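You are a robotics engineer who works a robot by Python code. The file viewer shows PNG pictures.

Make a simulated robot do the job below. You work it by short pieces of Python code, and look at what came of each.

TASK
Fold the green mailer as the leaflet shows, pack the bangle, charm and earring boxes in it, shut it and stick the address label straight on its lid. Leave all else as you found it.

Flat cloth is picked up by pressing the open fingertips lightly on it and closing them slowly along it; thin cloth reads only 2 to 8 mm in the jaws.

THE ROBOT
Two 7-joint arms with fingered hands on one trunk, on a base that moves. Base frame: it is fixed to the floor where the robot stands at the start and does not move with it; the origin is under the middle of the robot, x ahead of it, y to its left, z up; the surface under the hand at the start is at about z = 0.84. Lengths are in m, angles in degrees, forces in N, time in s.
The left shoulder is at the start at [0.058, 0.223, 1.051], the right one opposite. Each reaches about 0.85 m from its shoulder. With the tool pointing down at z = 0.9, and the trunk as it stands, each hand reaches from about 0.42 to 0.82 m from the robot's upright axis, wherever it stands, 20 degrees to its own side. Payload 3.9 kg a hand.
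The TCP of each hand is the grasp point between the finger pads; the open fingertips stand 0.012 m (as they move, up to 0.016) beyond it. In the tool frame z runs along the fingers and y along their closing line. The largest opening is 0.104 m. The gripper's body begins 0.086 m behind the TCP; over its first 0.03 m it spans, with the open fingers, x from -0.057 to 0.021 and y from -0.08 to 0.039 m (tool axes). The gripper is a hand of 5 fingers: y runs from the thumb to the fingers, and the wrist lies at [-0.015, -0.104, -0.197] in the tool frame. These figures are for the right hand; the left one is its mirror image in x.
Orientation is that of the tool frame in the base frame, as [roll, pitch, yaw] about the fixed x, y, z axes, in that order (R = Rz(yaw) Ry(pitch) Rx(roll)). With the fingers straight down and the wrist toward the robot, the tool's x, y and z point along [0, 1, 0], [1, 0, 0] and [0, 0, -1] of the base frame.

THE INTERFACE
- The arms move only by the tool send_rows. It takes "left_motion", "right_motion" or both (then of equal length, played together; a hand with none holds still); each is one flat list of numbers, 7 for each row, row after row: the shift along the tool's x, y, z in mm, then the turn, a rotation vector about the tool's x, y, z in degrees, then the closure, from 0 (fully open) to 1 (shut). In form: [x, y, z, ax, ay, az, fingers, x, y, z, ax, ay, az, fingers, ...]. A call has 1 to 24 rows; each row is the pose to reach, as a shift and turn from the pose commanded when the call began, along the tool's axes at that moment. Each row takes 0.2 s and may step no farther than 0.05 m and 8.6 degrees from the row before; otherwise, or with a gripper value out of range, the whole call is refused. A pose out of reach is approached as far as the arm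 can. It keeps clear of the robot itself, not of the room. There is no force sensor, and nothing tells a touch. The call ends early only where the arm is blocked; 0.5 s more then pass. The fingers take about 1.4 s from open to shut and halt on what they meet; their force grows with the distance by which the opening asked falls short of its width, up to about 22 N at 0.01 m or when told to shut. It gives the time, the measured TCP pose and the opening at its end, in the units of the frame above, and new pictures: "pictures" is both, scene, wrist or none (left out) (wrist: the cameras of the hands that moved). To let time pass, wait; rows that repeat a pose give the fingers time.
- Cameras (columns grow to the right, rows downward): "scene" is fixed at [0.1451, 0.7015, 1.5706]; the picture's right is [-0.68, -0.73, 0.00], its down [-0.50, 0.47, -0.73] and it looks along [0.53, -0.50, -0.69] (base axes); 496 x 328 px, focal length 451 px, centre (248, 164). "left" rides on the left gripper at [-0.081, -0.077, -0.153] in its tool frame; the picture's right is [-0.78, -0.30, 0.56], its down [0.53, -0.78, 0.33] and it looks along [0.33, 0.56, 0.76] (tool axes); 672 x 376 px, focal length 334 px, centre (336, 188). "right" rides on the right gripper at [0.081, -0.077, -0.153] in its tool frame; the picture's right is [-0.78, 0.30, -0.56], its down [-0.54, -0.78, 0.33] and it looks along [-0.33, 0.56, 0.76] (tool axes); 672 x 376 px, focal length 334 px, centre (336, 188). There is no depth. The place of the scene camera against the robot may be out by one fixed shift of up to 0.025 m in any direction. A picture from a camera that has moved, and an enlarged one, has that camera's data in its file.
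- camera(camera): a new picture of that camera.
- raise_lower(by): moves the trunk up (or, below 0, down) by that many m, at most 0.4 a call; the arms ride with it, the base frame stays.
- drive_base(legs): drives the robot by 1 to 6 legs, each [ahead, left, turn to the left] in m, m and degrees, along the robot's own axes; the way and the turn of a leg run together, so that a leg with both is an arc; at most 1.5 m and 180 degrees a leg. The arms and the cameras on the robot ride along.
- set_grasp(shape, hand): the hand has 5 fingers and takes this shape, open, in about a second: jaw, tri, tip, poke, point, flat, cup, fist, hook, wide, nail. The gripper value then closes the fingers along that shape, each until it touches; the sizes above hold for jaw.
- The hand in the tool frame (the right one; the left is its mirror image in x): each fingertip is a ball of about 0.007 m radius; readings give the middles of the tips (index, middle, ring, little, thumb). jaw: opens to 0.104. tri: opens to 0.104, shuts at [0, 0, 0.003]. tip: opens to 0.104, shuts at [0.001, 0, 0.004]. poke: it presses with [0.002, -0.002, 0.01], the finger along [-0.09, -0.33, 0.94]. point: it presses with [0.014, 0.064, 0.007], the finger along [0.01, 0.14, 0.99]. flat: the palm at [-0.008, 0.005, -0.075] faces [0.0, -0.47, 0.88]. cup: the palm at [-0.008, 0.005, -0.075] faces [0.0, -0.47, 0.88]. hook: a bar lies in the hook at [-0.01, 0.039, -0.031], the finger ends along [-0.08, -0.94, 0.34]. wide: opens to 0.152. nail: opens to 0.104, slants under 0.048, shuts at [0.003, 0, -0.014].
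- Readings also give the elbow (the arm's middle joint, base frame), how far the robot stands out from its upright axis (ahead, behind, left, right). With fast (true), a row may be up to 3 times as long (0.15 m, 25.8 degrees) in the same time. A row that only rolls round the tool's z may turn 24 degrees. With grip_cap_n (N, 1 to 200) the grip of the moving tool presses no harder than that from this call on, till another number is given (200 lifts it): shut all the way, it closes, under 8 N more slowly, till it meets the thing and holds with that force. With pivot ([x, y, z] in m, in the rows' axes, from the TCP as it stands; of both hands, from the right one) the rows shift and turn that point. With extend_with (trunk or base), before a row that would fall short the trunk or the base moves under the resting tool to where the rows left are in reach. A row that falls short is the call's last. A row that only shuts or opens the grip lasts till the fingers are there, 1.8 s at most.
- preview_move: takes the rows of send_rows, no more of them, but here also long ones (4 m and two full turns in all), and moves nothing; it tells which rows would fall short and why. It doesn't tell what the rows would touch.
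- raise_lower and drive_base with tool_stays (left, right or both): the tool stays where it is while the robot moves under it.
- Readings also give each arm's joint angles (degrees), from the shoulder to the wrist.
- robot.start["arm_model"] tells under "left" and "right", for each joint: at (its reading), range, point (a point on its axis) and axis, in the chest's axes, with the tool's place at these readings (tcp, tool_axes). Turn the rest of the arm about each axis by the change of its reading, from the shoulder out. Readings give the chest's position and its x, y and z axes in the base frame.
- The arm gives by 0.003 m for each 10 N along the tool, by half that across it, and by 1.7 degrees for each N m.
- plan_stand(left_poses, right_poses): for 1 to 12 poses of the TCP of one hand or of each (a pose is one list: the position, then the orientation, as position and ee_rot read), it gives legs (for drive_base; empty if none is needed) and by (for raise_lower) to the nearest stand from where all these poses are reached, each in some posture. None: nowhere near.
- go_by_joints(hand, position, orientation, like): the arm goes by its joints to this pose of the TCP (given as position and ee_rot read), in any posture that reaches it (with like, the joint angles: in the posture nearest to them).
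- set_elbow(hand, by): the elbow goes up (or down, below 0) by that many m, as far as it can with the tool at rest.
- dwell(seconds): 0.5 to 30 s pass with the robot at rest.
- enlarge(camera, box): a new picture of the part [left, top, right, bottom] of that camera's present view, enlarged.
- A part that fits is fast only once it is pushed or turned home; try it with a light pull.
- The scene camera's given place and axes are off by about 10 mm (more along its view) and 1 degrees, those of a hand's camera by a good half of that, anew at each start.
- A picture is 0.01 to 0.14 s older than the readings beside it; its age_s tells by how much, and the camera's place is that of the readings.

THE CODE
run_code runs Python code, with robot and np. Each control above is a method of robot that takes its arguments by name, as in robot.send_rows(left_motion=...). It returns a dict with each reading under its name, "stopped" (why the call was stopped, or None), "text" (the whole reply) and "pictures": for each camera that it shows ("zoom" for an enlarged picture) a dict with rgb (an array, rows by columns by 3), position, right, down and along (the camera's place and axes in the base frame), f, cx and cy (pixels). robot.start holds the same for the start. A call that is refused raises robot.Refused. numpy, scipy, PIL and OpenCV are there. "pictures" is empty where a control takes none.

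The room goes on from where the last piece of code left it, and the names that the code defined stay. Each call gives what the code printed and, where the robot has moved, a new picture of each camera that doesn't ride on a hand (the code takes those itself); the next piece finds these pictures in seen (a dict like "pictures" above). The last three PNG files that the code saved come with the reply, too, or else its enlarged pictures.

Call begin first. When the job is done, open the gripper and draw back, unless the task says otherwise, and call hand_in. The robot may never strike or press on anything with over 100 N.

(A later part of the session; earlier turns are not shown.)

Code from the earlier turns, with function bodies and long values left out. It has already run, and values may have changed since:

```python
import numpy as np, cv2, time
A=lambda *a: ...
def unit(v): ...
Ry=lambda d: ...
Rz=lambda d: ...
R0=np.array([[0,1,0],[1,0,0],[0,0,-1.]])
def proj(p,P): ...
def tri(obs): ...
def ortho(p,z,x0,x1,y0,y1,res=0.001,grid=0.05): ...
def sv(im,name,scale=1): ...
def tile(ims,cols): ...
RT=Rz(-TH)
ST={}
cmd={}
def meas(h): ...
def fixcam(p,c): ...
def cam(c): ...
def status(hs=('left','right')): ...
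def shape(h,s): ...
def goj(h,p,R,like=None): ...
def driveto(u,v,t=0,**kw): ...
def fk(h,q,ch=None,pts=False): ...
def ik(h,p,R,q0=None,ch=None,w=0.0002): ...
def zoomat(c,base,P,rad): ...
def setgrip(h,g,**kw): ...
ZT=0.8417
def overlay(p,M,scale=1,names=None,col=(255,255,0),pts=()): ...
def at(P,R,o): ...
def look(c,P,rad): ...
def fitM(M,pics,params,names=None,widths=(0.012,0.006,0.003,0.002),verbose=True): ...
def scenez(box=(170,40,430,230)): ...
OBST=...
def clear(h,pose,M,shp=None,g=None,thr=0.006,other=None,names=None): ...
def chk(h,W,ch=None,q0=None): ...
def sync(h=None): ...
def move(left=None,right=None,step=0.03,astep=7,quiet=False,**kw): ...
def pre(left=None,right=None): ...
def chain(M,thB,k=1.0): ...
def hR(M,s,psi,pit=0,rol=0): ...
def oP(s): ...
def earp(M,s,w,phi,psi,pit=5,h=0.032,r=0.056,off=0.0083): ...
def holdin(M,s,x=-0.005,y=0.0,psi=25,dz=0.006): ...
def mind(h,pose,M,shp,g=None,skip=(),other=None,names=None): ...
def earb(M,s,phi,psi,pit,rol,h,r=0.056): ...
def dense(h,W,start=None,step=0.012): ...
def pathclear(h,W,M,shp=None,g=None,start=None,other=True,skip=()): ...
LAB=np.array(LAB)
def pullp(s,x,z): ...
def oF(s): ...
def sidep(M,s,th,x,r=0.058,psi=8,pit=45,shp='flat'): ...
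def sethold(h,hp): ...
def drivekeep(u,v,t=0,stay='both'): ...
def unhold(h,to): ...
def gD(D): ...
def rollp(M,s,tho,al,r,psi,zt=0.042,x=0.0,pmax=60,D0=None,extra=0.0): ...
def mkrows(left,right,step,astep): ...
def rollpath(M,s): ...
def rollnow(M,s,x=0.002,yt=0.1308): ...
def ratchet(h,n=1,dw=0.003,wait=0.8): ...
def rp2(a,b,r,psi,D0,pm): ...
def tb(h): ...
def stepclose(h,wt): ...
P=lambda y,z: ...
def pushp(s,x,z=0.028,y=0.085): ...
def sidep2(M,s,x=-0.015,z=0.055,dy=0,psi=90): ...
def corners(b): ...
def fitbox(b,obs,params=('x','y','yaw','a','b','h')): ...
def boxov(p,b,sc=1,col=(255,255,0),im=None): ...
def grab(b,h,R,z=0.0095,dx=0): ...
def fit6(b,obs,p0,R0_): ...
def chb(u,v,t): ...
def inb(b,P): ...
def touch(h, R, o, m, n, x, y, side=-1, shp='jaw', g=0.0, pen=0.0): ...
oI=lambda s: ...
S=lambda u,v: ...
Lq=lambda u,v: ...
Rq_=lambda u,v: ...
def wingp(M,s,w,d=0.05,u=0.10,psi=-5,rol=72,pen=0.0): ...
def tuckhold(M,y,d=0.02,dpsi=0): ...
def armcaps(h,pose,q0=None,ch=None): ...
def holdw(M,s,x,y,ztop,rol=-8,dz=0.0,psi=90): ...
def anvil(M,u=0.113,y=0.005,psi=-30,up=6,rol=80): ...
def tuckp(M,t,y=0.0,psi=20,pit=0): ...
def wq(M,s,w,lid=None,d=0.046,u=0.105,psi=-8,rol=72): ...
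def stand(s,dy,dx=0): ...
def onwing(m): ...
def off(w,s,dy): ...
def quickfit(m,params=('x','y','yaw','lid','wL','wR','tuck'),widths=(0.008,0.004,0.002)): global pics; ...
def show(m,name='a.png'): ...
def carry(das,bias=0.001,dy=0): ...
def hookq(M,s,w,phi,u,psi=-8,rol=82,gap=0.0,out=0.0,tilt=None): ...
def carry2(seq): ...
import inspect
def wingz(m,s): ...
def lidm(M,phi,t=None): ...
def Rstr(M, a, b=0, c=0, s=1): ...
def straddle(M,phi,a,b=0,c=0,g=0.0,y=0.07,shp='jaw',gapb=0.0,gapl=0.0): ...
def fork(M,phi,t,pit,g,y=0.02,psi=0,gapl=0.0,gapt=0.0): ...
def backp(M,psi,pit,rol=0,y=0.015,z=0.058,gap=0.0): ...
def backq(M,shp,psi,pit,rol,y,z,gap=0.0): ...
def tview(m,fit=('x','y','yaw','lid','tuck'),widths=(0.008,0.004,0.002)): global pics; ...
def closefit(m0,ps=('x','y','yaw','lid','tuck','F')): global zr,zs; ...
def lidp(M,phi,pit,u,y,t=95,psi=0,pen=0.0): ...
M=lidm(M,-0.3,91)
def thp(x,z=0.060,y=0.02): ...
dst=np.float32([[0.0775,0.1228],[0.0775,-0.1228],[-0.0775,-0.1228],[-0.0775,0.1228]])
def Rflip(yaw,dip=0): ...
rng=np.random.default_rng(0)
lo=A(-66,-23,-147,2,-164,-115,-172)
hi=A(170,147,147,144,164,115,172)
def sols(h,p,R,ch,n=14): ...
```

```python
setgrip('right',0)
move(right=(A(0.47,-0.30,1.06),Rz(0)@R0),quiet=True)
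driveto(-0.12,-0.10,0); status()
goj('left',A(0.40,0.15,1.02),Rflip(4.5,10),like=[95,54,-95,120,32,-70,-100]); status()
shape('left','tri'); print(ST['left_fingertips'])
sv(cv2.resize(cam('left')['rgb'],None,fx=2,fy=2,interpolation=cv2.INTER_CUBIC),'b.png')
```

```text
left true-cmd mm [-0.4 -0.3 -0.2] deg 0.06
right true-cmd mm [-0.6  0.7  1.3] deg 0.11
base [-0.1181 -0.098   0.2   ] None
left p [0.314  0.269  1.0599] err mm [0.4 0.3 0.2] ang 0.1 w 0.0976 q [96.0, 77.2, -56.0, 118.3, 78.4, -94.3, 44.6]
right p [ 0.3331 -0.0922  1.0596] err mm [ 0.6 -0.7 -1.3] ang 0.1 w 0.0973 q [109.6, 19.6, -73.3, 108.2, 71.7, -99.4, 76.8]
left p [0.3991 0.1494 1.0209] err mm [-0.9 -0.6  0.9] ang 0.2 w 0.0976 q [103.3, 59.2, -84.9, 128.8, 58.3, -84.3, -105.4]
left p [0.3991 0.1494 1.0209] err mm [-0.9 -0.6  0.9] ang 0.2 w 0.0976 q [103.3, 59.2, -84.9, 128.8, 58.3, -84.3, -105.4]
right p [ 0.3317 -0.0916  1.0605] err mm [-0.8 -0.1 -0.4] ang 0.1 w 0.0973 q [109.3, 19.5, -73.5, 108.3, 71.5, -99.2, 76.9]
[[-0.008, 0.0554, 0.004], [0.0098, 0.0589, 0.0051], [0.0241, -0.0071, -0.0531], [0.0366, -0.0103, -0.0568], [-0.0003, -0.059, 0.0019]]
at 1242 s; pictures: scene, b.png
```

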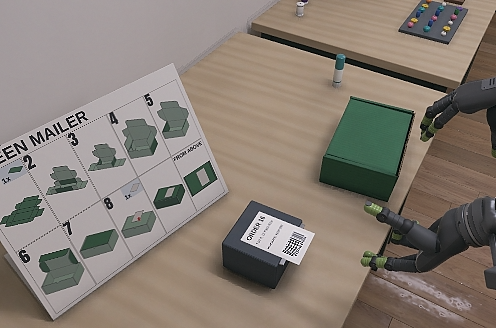

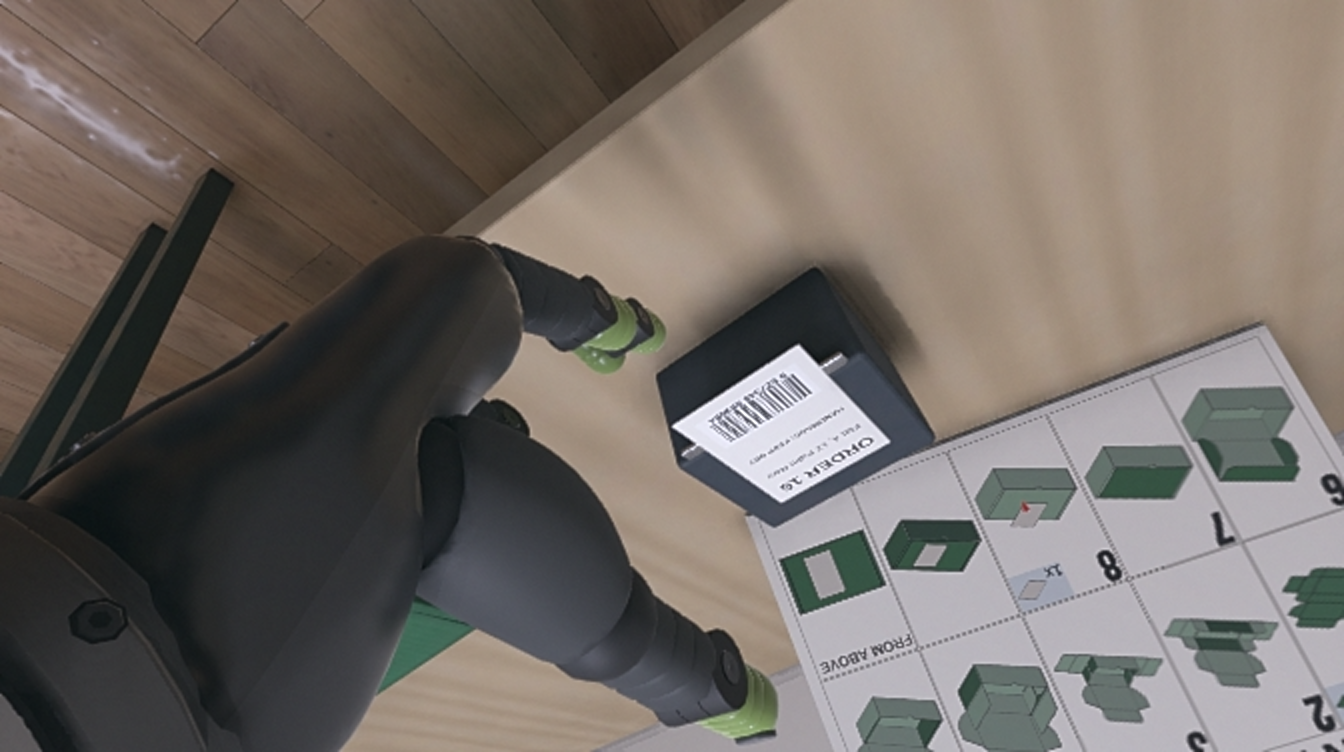

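```python
def labcorners(p,guess,wpx=14,show=None):
    # refine the four edges of a light label on a darker ground near the projected guess
    g=p['rgb'].astype(np.float32); im=cv2.GaussianBlur(g.min(2),(0,0),0.8)
    from scipy.ndimage import map_coordinates
    c=np.array([proj(p,P)[:2] for P in guess],float)
    for w in(wpx,5):
        L=[]; cen=c.mean(0)
        for i in range(4):
            a,b=c[i],c[(i+1)%4]; d=unit(b-a); n=A(-d[1],d[0]); n*=np.sign(n@((a+b)/2-cen)); pts=[]
            for t in np.linspace(0.08,0.92,40):
                s=np.arange(-w,w+0.01,0.25); X=a+(b-a)*t+s[:,None]*n
                if X.min()<1 or X[:,0].max()>im.shape[1]-2 or X[:,1].max()>im.shape[0]-2: continue
                v=map_coordinates(im,[X[:,1],X[:,0]],order=1); gr=-np.gradient(v); gr=np.convolve(gr,np.ones(5)/5,'same')
                ks=[k for k in range(2,len(s)-2) if gr[k]>=gr[k-1] and gr[k]>=gr[k+1] and gr[k]>0.5*gr.max() and gr[k]>0.8]
                if ks: pts.append(X[ks[-1]])
            pts=np.array(pts); best=None
            for _ in range(200):
                i0,i1=rng.choice(len(pts),2,replace=False); dd=unit(pts[i1]-pts[i0]); e=np.abs((pts-pts[i0])@A(-dd[1],dd[0]))<0.6
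                if best is None or e.sum()>best.sum(): best=e
            q=pts[best]; mu=q.mean(0); dd=np.linalg.svd(q-mu)[2][0]; L.append((mu,dd,best.sum()))
        c=np.array([L[i-1][0]+L[i-1][1]*np.linalg.solve(np.c_[L[i-1][1],-L[i][1]],L[i][0]-L[i-1][0])[0] for i in range(4)])
    return c,[int(l[2]) for l in L]
def drawc(p,c,sc=1.3):
    im=cv2.resize(p['rgb'],None,fx=sc,fy=sc,interpolation=cv2.INTER_CUBIC).copy()
    for u,v in c: cv2.circle(im,(int(round((u+.5)*sc-.5)),int(round((v+.5)*sc-.5))),4,(255,0,0),1)
    return im
zl=look('left',LAB.mean(0),0.085); zs=scenez((230,200,325,275))
cl,n1=labcorners(zl,LAB,20); cs,n2=labcorners(zs,LAB,20); print(n1,n2)
sv(tile([drawc(zl,cl),drawc(zs,cs,1.3*376/328)],2),'a.png')
for i in range(4): print(tri([(zl,*cl[i]),(zs,*cs[i])]))
```

```text
[40, 40, 40, 40] [40, 40, 40, 40]
(array([0.6104, 0.1935, 0.9139]), [0.0027, 0.0027])
(array([0.6162, 0.117 , 0.9127]), [0.0024, 0.0024])
(array([0.5034, 0.1078, 0.9104]), [0.0022, 0.0022])
(array([0.4975, 0.1852, 0.912 ]), [0.0028, 0.0028])
at 1245 s; pictures: a.png
```

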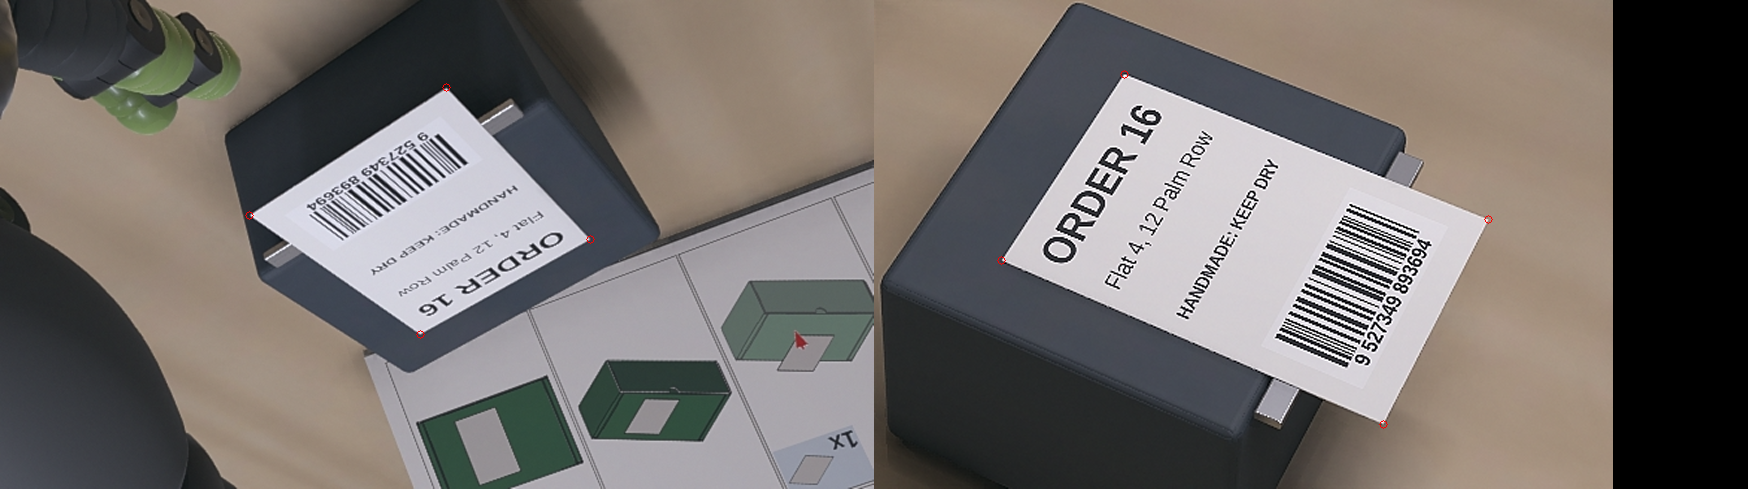

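```python
LW,LL=0.0762,0.1128
LOBJ=A(LL/2,LW/2,0,LL/2,-LW/2,0,-LL/2,-LW/2,0,-LL/2,LW/2,0).reshape(4,3)
from scipy.optimize import least_squares
from scipy.spatial.transform import Rotation as Rot
def labpose(obs,c0,R0_,flat=False):
    def mk(x): return c0+x[:3],(Rz(x[5])@R0_ if flat else Rot.from_rotvec(np.radians(x[3:6])).as_matrix()@R0_)
    def f(x):
        c,R=mk(x); r=[]
        for p,uv in obs:
            for P,q in zip(LOBJ,uv):
                Pw=c+R@P; r+=list((np.array(proj(p,Pw)[:2])-q)/p['f']*np.linalg.norm(Pw-p['position'])*1000)
        return np.array(r+([x[3],x[4]] if flat else []))
    s=least_squares(f,np.zeros(6),x_scale=[.01]*3+[1]*3); c,R=mk(s.x); return c,R,np.sqrt(np.mean(s.fun**2))
def rpy(R): return Rot.from_matrix(R).as_euler('xyz',degrees=True).round(2)
for nm,ob in(('left',[(zl,cl)]),('scene',[(zs,cs)]),('both',[(zl,cl),(zs,cs)])):
    for fl in(False,True):
        c,R,e=labpose(ob,LAB.mean(0),Rz(4.5),fl); print(nm,fl,c.round(4),rpy(R),round(e,2))
s2=1.3*376/328
c,R,e=labpose([(zl,cl),(zs,cs)],LAB.mean(0),Rz(4.5),True)
for a,b in(((513,100),(1424,161)),((263,262),(1281,422)),((524,112),(1399,153)),((268,270),(1256,412))):
    P,e=tri([(zl,a[0]/1.3,a[1]/1.3),(zs,(b[0]-874)/s2,b[1]/s2)]); print(((P-c)@R).round(4),e)
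```

```text
left False [0.552  0.1538 0.9137] [ 0.63 -0.56  4.31] 0.1
left True [0.5506 0.1541 0.9148] [0.   0.   4.11] 0.32
scene False [0.5565 0.1514 0.9171] [ 0.84 -0.39  3.9 ] 0.04
scene True [0.5568 0.1508 0.9162] [0.   0.   3.68] 0.22
both False [0.5567 0.1511 0.9124] [ 0.67 -0.97  4.36] 1.88
both True [0.5566 0.1512 0.9127] [0.   0.   4.02] 1.83
[-0.0645  0.035   0.0567] [0.036, 0.036]
[-0.0191 -0.0232 -0.0355] [0.04, 0.04]
[-0.0574  0.0351  0.0561] [0.0358, 0.0358]
[-0.0111 -0.0254 -0.0378] [0.0408, 0.0408]
at 1245 s; pictures: none, as the robot has not moved
```

```python
for a,b in(((513,100),(1281,422)),((263,262),(1424,161)),((524,112),(1256,412)),((268,270),(1399,153))):
    P,e=tri([(zl,a[0]/1.3,a[1]/1.3),(zs,(b[0]-874)/s2,b[1]/s2)]); print(((P-c)@R).round(4),e)
LC=A(0.555,0.152,0.916); RL=Rz(4.0)
setgrip('left',0.65); print(ST['left_fingertips'])
Rg=Rflip(4.0,0)
def lg(d,dz=0.0,dy=0.0): return at(LC+RL@A(-LL/2+d,dy,dz),Rg,A(0,0,0.0035))
W=[lg(-0.06,0.03),lg(-0.025)]
chk('left',W); print(clear('left',W[1],M,'jaw',0.65,thr=0.02))
move(left=W,step=0.02)
LABg=np.array([LC+RL@P for P in LOBJ])
zl=look('left',LC,0.085); zs=scenez((240,200,345,285))
sv(tile([cv2.resize(zl['rgb'],None,fx=1.3,fy=1.3),cv2.resize(zs['rgb'],None,fx=s2,fy=s2)],2),'a.png')
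```

```text
[-0.0329  0.0502 -0.0012] [0.0034, 0.0034]
[-0.0323 -0.0511 -0.002 ] [0.0016, 0.0016]
[-0.0258  0.0505 -0.0006] [0.0032, 0.0032]
[-0.024  -0.0538 -0.005 ] [0.0008, 0.0008]
[[-0.0069, 0.0246, 0.004], [0.0093, 0.0235, 0.0037], [0.0242, -0.0078, -0.0556], [0.0369, -0.0079, -0.0625], [0.0004, -0.0234, 0.0025]]
   [0.435 0.144 0.946] [ 90.  57. -92. 126.  30. -74. -97.] 
   [0.47  0.146 0.916] [ 87.  54. -94. 117.  27. -68. -97.] 
{'table': 'mid1:18 mid0:18'}
left p [0.4716 0.1474 0.9169] err mm [1.3 1.3 0.9] ang 0.5 w 0.0359 q [89.6, 54.0, -95.2, 117.9, 28.1, -68.7, -96.8]
at 1251 s; pictures: scene, a.png
```

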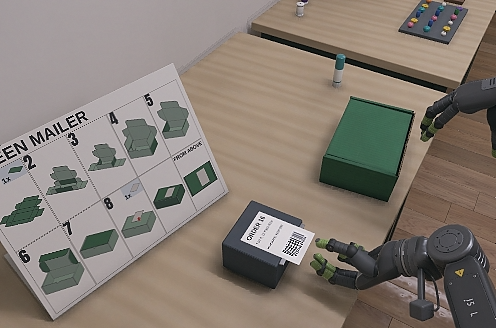

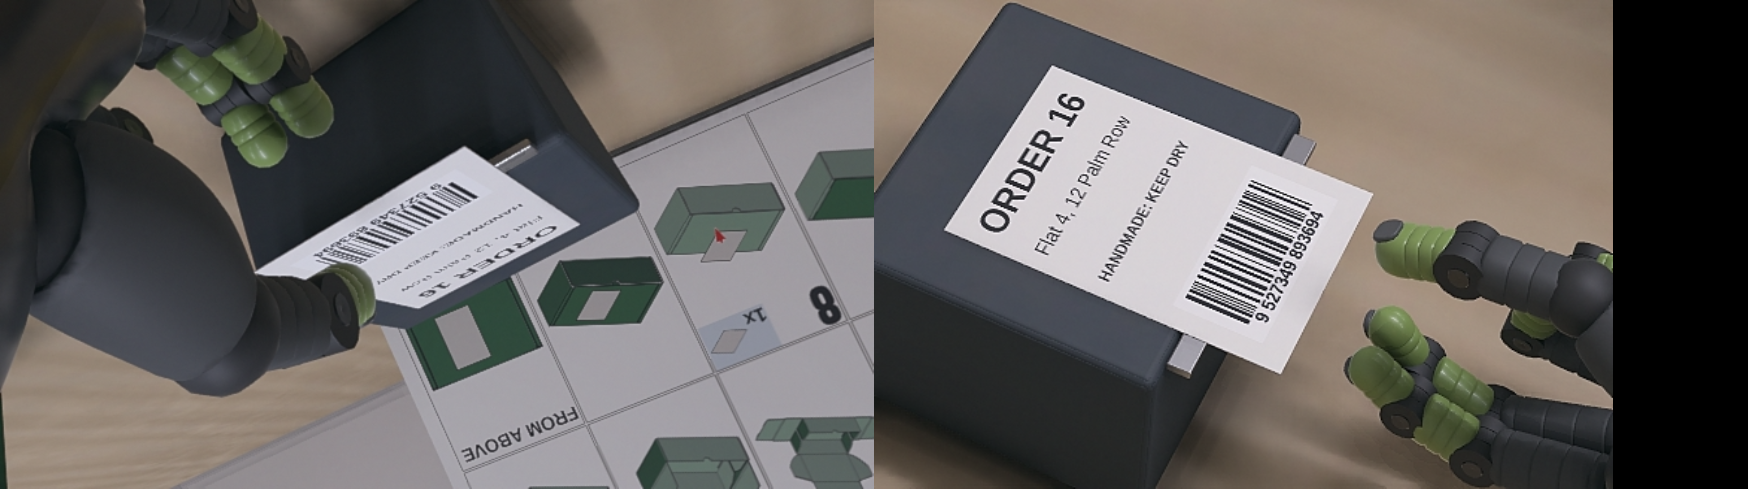

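```python
cs,n2=labcorners(zs,LABg,12); 
try:
    cl,n1=labcorners(zl,LABg,10); print(n1,n2)
except Exception as e: print(e)
p,R=meas('left')[:2]; T=[p+R@np.array(t) for t in np.array(ST['left_fingertips'])[[0,1,4]]]
def drawtips(pic,c,sc):
    im=drawc(pic,c,sc)
    for P in T:
        u,v=proj(pic,P)[:2]; rad=0.007*pic['f']/((P-pic['position'])@pic['along'])
        cv2.circle(im,(int((u+.5)*sc),int((v+.5)*sc)),int(rad*sc),(255,255,0),1)
    return im
sv(tile([drawtips(zl,cl,1.3),drawtips(zs,cs,s2)],2),'a.png')
for nm,ob in(('left',[(zl,cl)]),('scene',[(zs,cs)]),('both',[(zl,cl),(zs,cs)])):
    for fl in(False,True):
        c,R_,e=labpose(ob,LAB.mean(0),Rz(4.5),fl); print(nm,fl,c.round(4),rpy(R_),round(e,2),'near end in tool',((c+R_@A(-LL/2,0,0)-p)@R).round(4))
```

```text
[40, 16, 40, 38] [40, 40, 40, 40]
left False [0.5573 0.1526 0.9123] [ 0.4  -0.93  3.94] 0.51 near end in tool [0.001  0.0054 0.0295]
left True [0.5554 0.1532 0.9131] [0.   0.   3.74] 0.73 near end in tool [0.0001 0.0037 0.0276]
scene False [0.5565 0.1515 0.9172] [ 0.85 -0.44  3.94] 0.03 near end in tool [ 0.002  -0.      0.0286]
scene True [0.5568 0.151  0.9165] [0.  0.  3.7] 0.23 near end in tool [0.0023 0.0003 0.0288]
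both False [0.5574 0.151  0.9132] [ 0.61 -0.86  4.12] 1.42 near end in tool [0.0027 0.0044 0.0295]
both True [0.5574 0.1512 0.9134] [0.   0.   3.84] 1.43 near end in tool [0.0023 0.0034 0.0294]
at 1251 s; pictures: a.png
```

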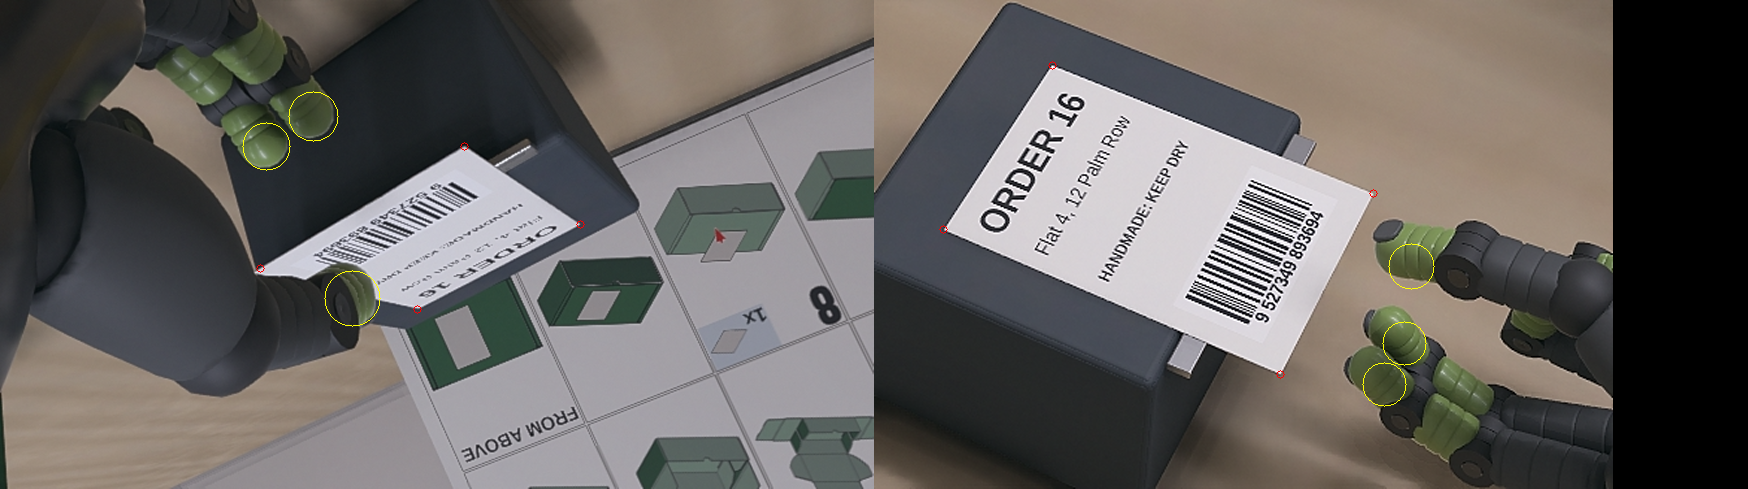

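```python
p,R=meas('left')[:2]
tgt=(p+R@A(0.0003,0.0037,0.0345),Rg)
move(left=[(p+R@A(0.0003,0.0037,0.012),Rg),tgt],step=0.005)
setgrip('left',0.85); print(ST['left_fingertips'],ST['left_width'])
p,R=meas('left')[:2]; T=[p+R@np.array(t) for t in np.array(ST['left_fingertips'])[[0,1,4]]]
zl=look('left',LC+RL@A(-0.03,0,0),0.06); zs=scenez((240,200,345,285)); cs,n2=labcorners(zs,LABg,12); print(labpose([(zs,cs)],LC,RL)[0])
sv(tile([drawtips(zl,[],1.3),drawc(zs,cs,s2)],2),'a.png')
```

```text
left p [0.5062 0.1497 0.9131] err mm [ 0.2 -0.1  0. ] ang 0.4 w 0.0359 q [89.5, 51.1, -94.8, 110.1, 29.7, -64.5, -99.7]
[[-0.0091, 0.0156, 0.0043], [0.0087, 0.0153, 0.0033], [0.0247, -0.0065, -0.0553], [0.0371, -0.0081, -0.0614], [0.0004, -0.0145, 0.0032]] 0.0147
Traceback (most recent call last):
  File "code240", line 6, in <module>
    zl=look('left',LC+RL@A(-0.03,0,0),0.06); zs=scenez((240,200,345,285)); cs,n2=labcorners(zs,LABg,12); print(labpose([(zs,cs)],LC,RL)[0])
  File "code20", line 3, in look
    b=cam(c); z=zoomat(c,b,P,rad); return b if z is None else z
TypeError: 'list' object is not callable
at 1257 s; pictures: scene
```

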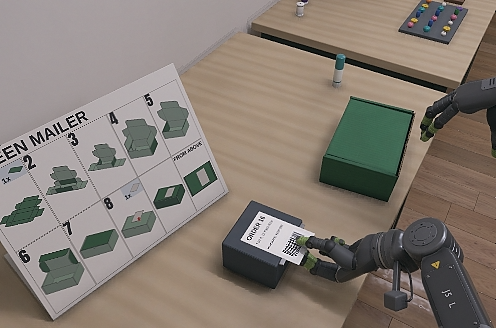

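```python
import types
print(type(cam),type(zoomat))
for k,f in list(globals().items()):
    if isinstance(f,types.FunctionType) and f.__globals__ is globals():
        def names(co):
            s=set(co.co_names)
            for c_ in co.co_consts:
                if isinstance(c_,types.CodeType): s|=names(c_)
            return s
        import dis
        gl=set()
        def walk(co):
            for i in dis.get_instructions(co):
                if i.opname=='LOAD_GLOBAL': gl.add(i.argval)
            for c_ in co.co_consts:
                if isinstance(c_,types.CodeType): walk(c_)
        walk(f.__code__)
        hit=gl&{'T','tgt','lo','hi','c','e','R','p','q','r','z','s2','res','oth','ch','o','wb','wi','a','b','H','L','dst','LC','RL','G','oM','oT','cur','pp','rng','box','lab','P','W','pl','pr','LW','LL','cl','cs','n1','n2','zs','zl','zr','w','x','t','k','g','h'}
        if hit: print(k,hit)
```

```text
<class 'function'> <class 'function'>
fixcam {'T'}
shot {'pr'}
closefit {'zr', 'zs'}
lidp {'oM'}
thp {'oT', 'R'}
sols {'hi', 'lo', 'rng'}
labcorners {'rng'}
lg {'LC', 'RL', 'LL'}
drawtips {'T'}
at 1257 s; pictures: none, as the robot has not moved
```

```python
import dis
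dis.dis(fixcam)
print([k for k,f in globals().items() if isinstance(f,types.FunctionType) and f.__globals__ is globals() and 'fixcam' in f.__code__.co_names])
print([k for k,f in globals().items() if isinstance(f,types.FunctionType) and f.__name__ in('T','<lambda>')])
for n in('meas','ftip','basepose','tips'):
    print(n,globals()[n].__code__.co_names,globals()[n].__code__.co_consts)
```

```text
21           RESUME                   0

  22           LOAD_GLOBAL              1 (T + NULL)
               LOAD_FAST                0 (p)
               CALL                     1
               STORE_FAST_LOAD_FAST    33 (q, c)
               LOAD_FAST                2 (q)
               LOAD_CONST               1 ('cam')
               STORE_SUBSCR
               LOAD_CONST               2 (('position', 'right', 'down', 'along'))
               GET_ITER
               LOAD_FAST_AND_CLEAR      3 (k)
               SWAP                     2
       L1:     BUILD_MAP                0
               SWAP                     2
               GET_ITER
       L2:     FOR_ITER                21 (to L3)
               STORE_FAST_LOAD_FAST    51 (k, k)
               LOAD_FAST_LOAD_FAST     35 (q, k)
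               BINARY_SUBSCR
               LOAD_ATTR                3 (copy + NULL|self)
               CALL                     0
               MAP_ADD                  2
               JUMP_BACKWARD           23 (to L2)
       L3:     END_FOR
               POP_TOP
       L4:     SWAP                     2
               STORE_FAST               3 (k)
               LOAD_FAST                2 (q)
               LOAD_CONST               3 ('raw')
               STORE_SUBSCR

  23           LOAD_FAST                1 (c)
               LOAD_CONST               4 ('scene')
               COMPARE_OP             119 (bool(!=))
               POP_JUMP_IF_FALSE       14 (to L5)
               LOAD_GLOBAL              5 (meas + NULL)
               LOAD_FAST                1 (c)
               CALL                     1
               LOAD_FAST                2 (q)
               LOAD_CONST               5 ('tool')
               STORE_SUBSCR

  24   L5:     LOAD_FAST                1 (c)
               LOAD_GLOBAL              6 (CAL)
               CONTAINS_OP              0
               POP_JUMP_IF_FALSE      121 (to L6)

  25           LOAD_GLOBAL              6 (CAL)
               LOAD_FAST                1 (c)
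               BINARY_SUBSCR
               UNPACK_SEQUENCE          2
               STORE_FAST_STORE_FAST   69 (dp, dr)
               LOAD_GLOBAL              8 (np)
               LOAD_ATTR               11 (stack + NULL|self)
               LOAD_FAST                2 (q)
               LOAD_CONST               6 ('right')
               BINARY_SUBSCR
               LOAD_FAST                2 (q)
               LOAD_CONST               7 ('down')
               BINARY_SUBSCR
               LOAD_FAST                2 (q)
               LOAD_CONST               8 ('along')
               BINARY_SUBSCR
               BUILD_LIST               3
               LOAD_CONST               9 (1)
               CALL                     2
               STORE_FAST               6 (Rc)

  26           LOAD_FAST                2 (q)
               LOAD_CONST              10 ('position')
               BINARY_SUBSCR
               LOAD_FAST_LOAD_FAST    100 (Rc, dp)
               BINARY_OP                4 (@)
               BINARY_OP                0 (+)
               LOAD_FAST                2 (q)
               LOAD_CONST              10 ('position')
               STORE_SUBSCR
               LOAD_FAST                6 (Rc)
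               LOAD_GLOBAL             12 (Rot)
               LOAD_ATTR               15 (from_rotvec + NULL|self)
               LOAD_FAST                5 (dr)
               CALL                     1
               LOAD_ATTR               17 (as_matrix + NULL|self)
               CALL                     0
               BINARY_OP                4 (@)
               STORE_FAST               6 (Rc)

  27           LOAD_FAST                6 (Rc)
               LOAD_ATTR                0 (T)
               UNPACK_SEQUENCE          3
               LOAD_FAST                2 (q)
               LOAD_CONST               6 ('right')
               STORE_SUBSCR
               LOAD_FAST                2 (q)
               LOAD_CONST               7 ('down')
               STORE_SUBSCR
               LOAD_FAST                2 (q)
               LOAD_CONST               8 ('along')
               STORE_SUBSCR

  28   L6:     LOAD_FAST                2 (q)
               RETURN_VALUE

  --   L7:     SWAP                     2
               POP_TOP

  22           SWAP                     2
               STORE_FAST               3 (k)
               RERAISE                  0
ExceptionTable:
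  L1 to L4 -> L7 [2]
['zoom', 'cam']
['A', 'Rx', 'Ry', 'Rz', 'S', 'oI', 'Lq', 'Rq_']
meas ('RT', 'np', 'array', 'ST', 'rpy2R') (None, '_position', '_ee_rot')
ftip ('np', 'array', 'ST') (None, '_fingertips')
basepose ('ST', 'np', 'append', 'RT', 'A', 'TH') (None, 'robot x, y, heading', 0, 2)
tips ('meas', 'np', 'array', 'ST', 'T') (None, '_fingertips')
at 1257 s; pictures: none, as the robot has not moved
```

```python
TIPS=T
RTT=RT if np.allclose(RT@np.array(ST['left_position']),meas('left')[0],atol=1e-4) else RT.T
def T(p):
    q=dict(p)
    for k in('position','right','down','along'): q[k]=RTT@np.array(p[k],float)
    return q
def drawtips(pic,c,sc,h='left',ids=(0,1,4)):
    im=drawc(pic,c,sc); p_,R_=meas(h)[:2]
    for t in np.array(ST[h+'_fingertips'])[list(ids)]:
        P=p_+R_@t; u,v=proj(pic,P)[:2]; rad=0.007*pic['f']/((P-pic['position'])@pic['along'])
        cv2.circle(im,(int((u+.5)*sc),int((v+.5)*sc)),int(rad*sc),(255,255,0),1)
    return im
old=zs; zs=scenez((240,200,345,285))
print([np.abs(np.array(old[k])-np.array(zs[k])).max() for k in('position','right','down','along','f','cx','cy')], set(old)-set(zs))
zl=look('left',LC+RL@A(-0.03,0,0),0.06); cs,n2=labcorners(zs,LABg,12); print(labpose([(zs,cs)],LC,RL)[0])
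sv(tile([drawtips(zl,[],1.3),drawc(zs,cs,s2)],2),'a.png')
```

```text
[np.float64(0.0), np.float64(0.0), np.float64(0.0), np.float64(0.0), np.float64(0.0), np.float64(0.0), np.float64(0.0)] set()
[0.5558 0.1529 0.9193]
at 1259 s; pictures: a.png
```

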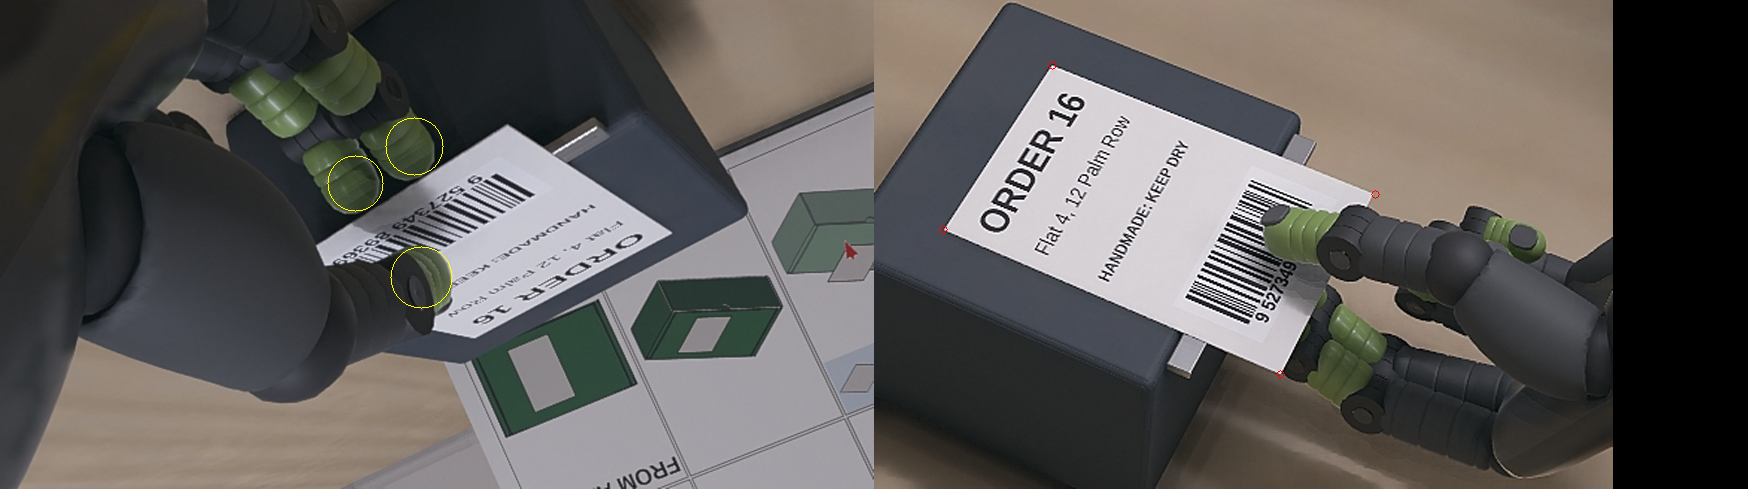

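```python
setgrip('left',1.0); print(ST['left_fingertips'],ST['left_width']); status(['left'])
zl=look('left',LC+RL@A(-0.02,0,0),0.07); zs=scenez((240,200,345,285))
sv(tile([drawtips(zl,[],1.3),drawc(zs,cs,s2)],2),'a.png')
```

```text
[[-0.0083, 0.005, 0.0027], [0.0083, 0.0046, 0.0035], [0.0251, -0.0066, -0.0558], [0.0358, -0.0077, -0.0615], [0.0009, -0.0071, 0.0027]] 0.0001
left p [0.5069 0.1494 0.9144] err mm [ 0.9 -0.4  1.3] ang 0.2 w 0.0001 q [89.6, 51.1, -94.7, 110.1, 29.7, -64.5, -99.7]
at 1263 s; pictures: scene, a.png
```

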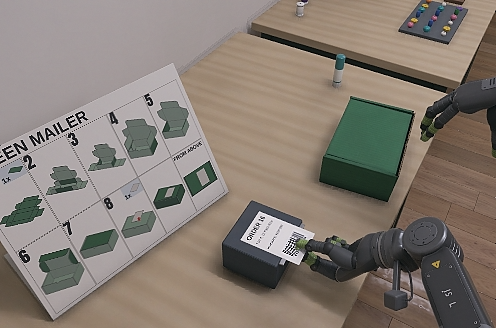

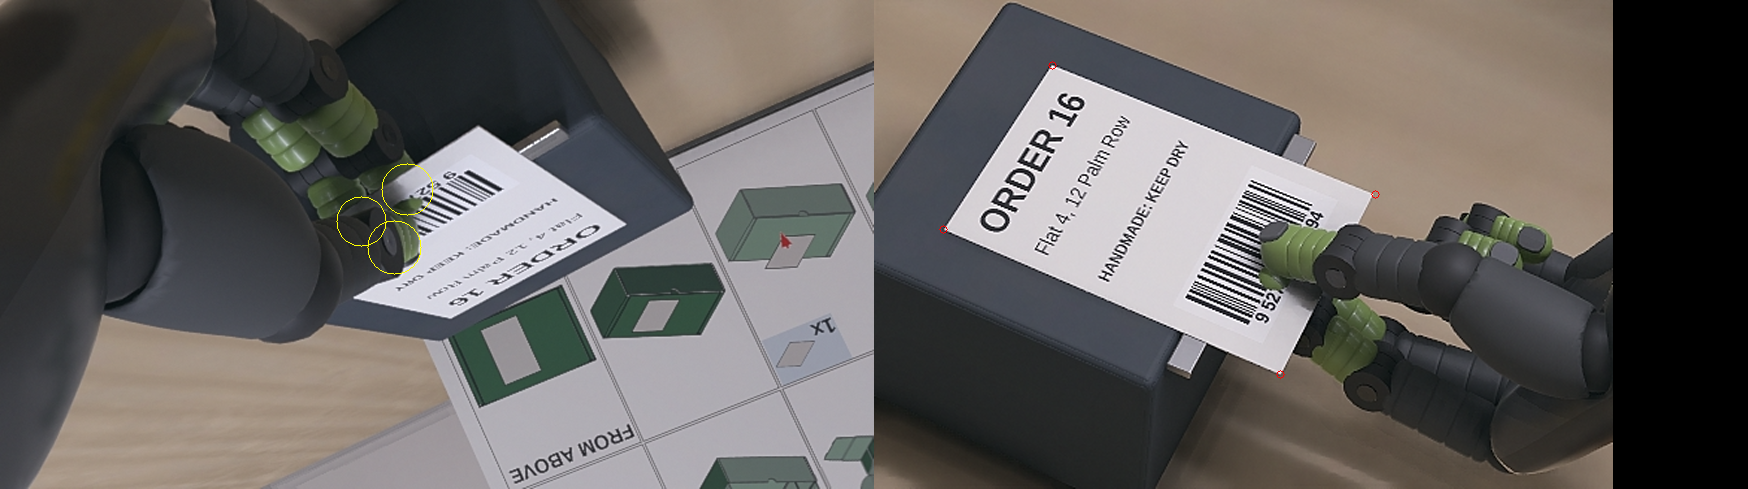

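```python
move(left=[cmd['left'],cmd['left'],cmd['left']],grip_cap_n=8,quiet=True); print(ST['left_fingertips'],ST['left_width'])
move(left=(cmd['left'][0]+A(0,0,0.006),Rg),step=0.001); print(ST['left_fingertips'],ST['left_width'])
zl=look('left',LC+RL@A(-0.02,0,0),0.07); zs=scenez((240,200,345,285))
sv(tile([drawtips(zl,[],1.3),drawc(zs,cs,s2)],2),'a.png')
```

```text
[[-0.0083, 0.005, 0.0027], [0.0083, 0.0046, 0.0035], [0.0254, -0.0037, -0.0665], [0.0366, -0.005, -0.0711], [0.0004, -0.0056, 0.0035]] 0.0001
left p [0.5041 0.1506 0.9197] err mm [-1.9  0.8  0.6] ang 0.1 w 0.0001 q [90.0, 51.4, -94.5, 110.6, 30.3, -64.8, -100.1]
[[-0.0092, 0.0056, 0.0035], [0.0087, 0.0058, 0.0027], [0.0254, -0.0037, -0.0665], [0.0366, -0.005, -0.0711], [0.0, -0.0047, 0.0031]] 0.0001
at 1268 s; pictures: scene, a.png
```

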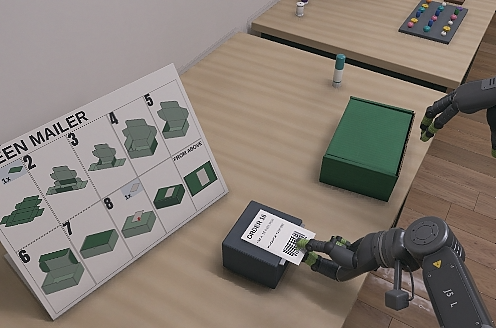

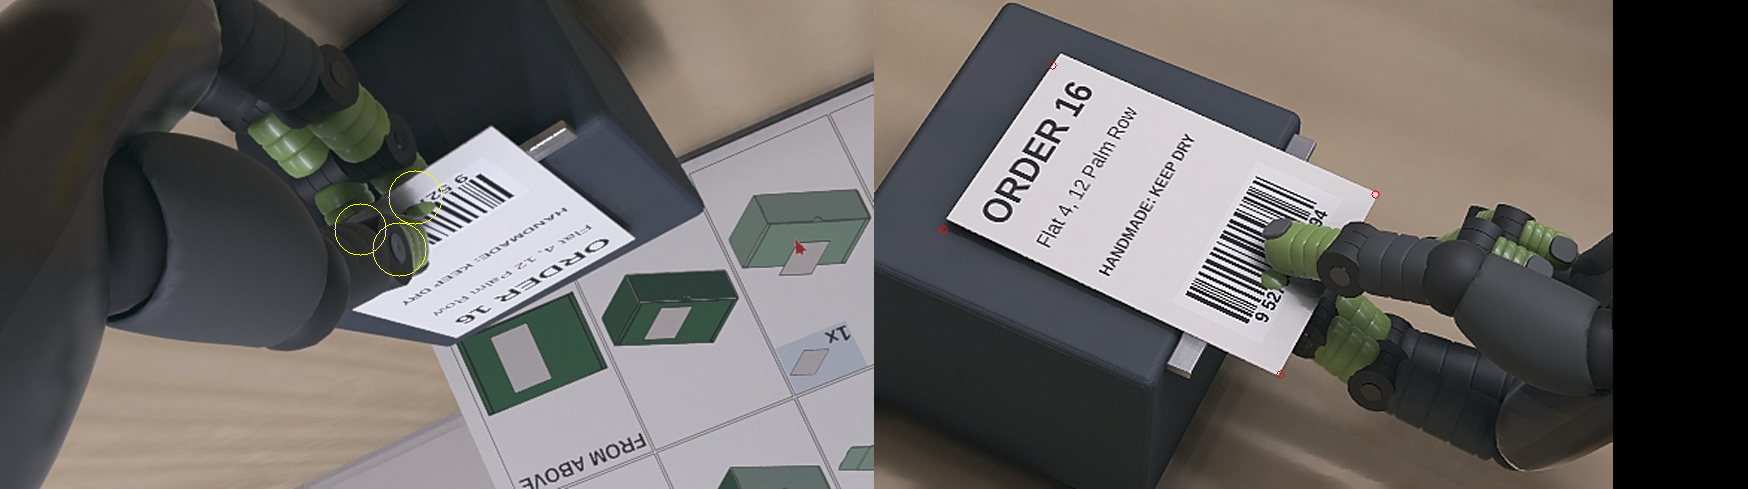

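```python
move(left=(cmd['left'][0]+A(0,0,0.012),Rg),step=0.002,quiet=True)
move(left=(cmd['left'][0]+A(0,0,0.03),Rg),step=0.005); print(ST['left_fingertips'],ST['left_width'])
Lg=LC+A(0,0,0.047)
zl=look('left',Lg,0.075); zs=scenez((235,185,340,270))
sv(tile([drawtips(zl,[],1.3),drawc(zs,[],s2)],2),'a.png')
```

```text
left p [0.5048 0.1502 0.9582] err mm [-1.3  0.4 -2.9] ang 0.0 w 0.0001 q [94.3, 52.0, -92.2, 111.6, 36.2, -67.4, -103.8]
[[-0.0092, 0.0056, 0.0035], [0.0087, 0.0058, 0.0027], [0.0254, -0.0037, -0.0665], [0.0366, -0.005, -0.0711], [0.0, -0.0047, 0.0031]] 0.0001
at 1274 s; pictures: scene, a.png
```

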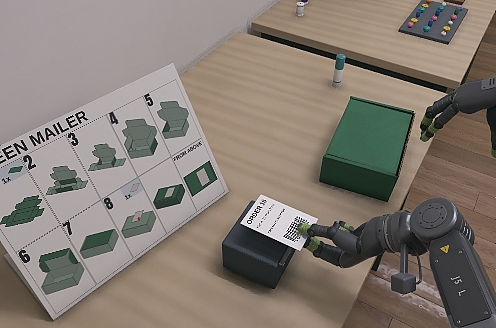

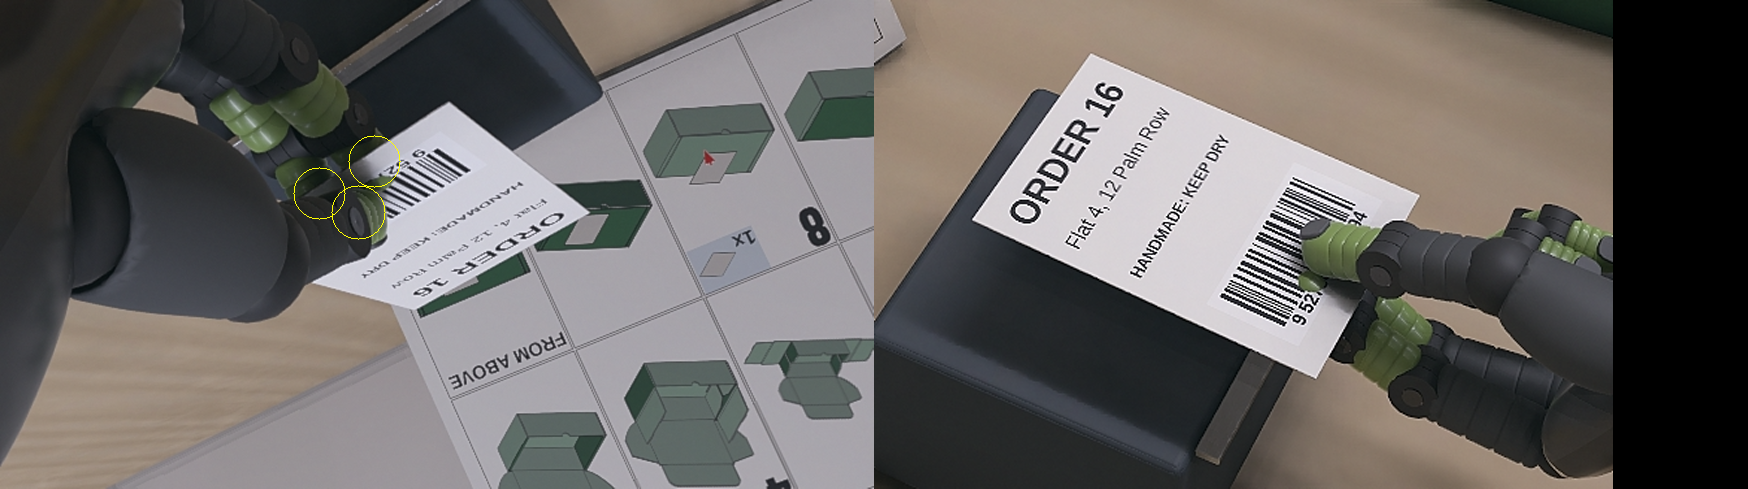

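```python
def guess_from(pic,uv,sc,off=0): return np.array([((u-off)/sc,v/sc) for u,v in uv])
c0,R0l,e=labpose([(zl,guess_from(zl,[(591,217),(416,310),(312,283),(450,101)],1.3)),(zs,guess_from(zs,[(972,219),(1091,54),(1420,195),(1315,378)],s2,874))],Lg,RL); print(c0,rpy(R0l),e)
def measlab(pics_,c0,R0l,w=10):
    Lg_=np.array([c0+R0l@P for P in LOBJ]); ob=[]
    for pic in pics_:
        uv,n=labcorners(pic,Lg_,w); ob.append((pic,uv)); 
    p,R=meas('left')[:2]; out=[]
    for o_ in [[x] for x in ob]+([ob] if len(ob)>1 else []):
        c,R_,e=labpose(o_,c0,R0l); out.append((c,R_)); print([x[0]['cam'] for x in o_],c.round(4),rpy(R_),round(e,2),'| in tool',((c-p)@R).round(4),rpy(Rflip(0).dot(R.T@R_)))
    return out,ob
out,ob=measlab([zl,zs],c0,R0l)
sv(tile([drawc(zl,ob[0][1],1.3),drawc(zs,ob[1][1],s2)],2),'a.png')
```

```text
[0.5567 0.1551 0.9631] [-6.56  2.21 -0.62] 5.4892601218426424
['left'] [0.5562 0.1527 0.9604] [0.15 1.13 0.66] 0.91 | in tool [ 0.001  -0.0022  0.0515] [ 0.15  1.13 -3.34]
['scene'] [0.5564 0.1515 0.9616] [-0.79 -1.54  2.11] 0.05 | in tool [ 0.0023 -0.0034  0.0516] [-0.79 -1.54 -1.89]
['left', 'scene'] [0.5567 0.1519 0.9606] [-0.17  0.66  1.  ] 1.11 | in tool [ 0.0019 -0.0024  0.0519] [-0.17  0.66 -3.  ]
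at 1274 s; pictures: a.png
```

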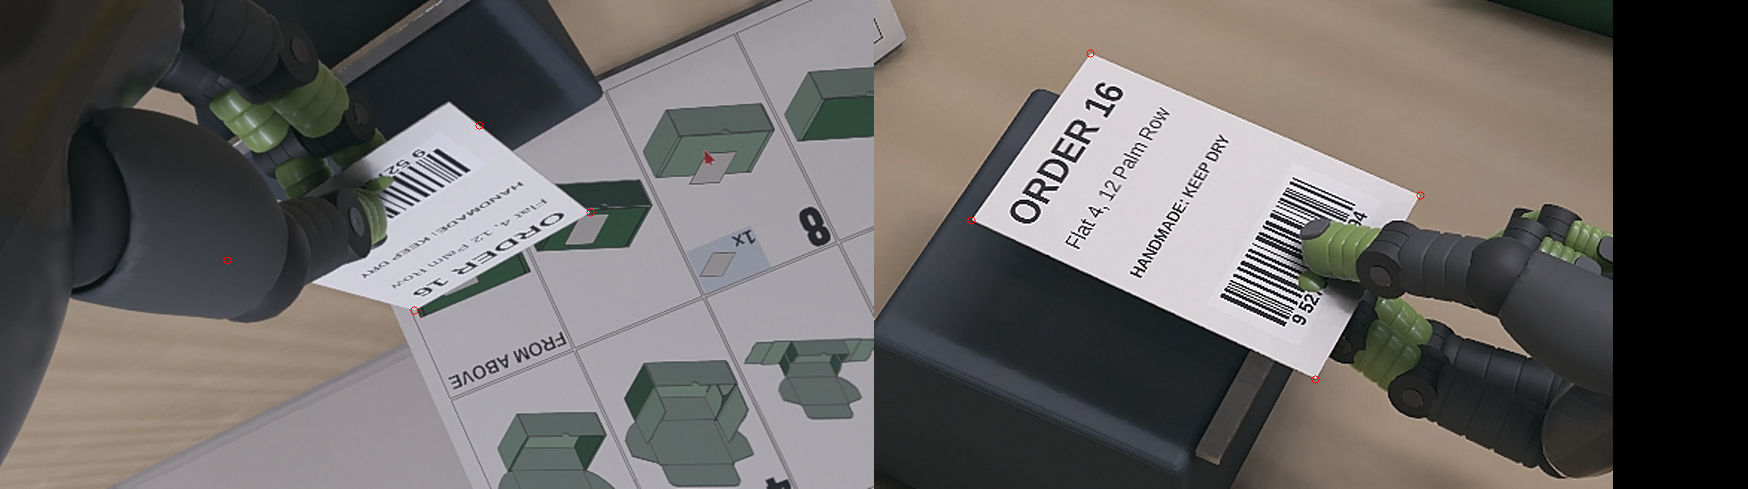

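```python
zb=scenez((305,85,430,210))
m=fitM(M,[zb],['x','y','yaw'],widths=(0.004,0.002,0.0012))
print(m['x'],m['y'],m['yaw'])
sv(overlay(zb,m,2.6),'a.png')
def rect(pic,m,z,half=(0.10,0.15),res=0.0003):
    ys=np.arange(half[1],-half[1],-res); xs=np.arange(half[0],-half[0],-res); Y,X=np.meshgrid(ys,xs)
    Rb_=Rz(m['yaw']); P=np.stack([X,Y,np.zeros_like(X)],-1)@Rb_.T+A(m['x'],m['y'],ZT+z)-pic['position']
    d=P@pic['along']; u=pic['cx']+pic['f']*(P@pic['right'])/d; v=pic['cy']+pic['f']*(P@pic['down'])/d
    im=cv2.remap(pic['rgb'],u.astype(np.float32),v.astype(np.float32),cv2.INTER_CUBIC)
    px=lambda x,y:(int(round((half[1]-y)/res)),int(round((half[0]-x)/res)))
    for (x0,x1,y0,y1),col in(((-0.0775,0.0775,-0.1228,0.1228),(255,255,0)),((-LL/2,LL/2,-0.0197-LW/2,-0.0197+LW/2),(255,0,0))):
        for a_,b_ in(((x0,y0),(x1,y0)),((x1,y0),(x1,y1)),((x1,y1),(x0,y1)),((x0,y1),(x0,y0))):
            for t in np.arange(0,1,0.1):
                p0=np.array(a_)+(np.array(b_)-a_)*t; p1=np.array(a_)+(np.array(b_)-a_)*(t+0.04); cv2.line(im,px(*p0),px(*p1),col,1)
    return im
sv(rect(zb,m,0.081),'b.png')
move(left=(cmd['left'][0]+A(0,0,0.045),Rg),right=(A(0.39,-0.33,1.08),R0),step=0.015)
```

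```text
fit {'x': 0.5144, 'y': -0.215, 'yaw': 8.1} n 72 med 0.37 {}
0.5144391593980346 -0.21497401494395355 8.087058069371077
left p [0.5067 0.1495 1.0059] err mm [ 0.7 -0.3 -0.2] ang 0.3 w 0.0001 q [99.3, 51.9, -90.7, 111.6, 42.6, -69.9, -107.2]
right p [ 0.3905 -0.3293  1.0805] err mm [0.5 0.7 0.5] ang 0.4 w 0.0973 q [107.2, 52.1, -69.3, 107.1, 74.9, -94.3, 51.8]
at 1282 s; pictures: scene, a.png, b.png
```

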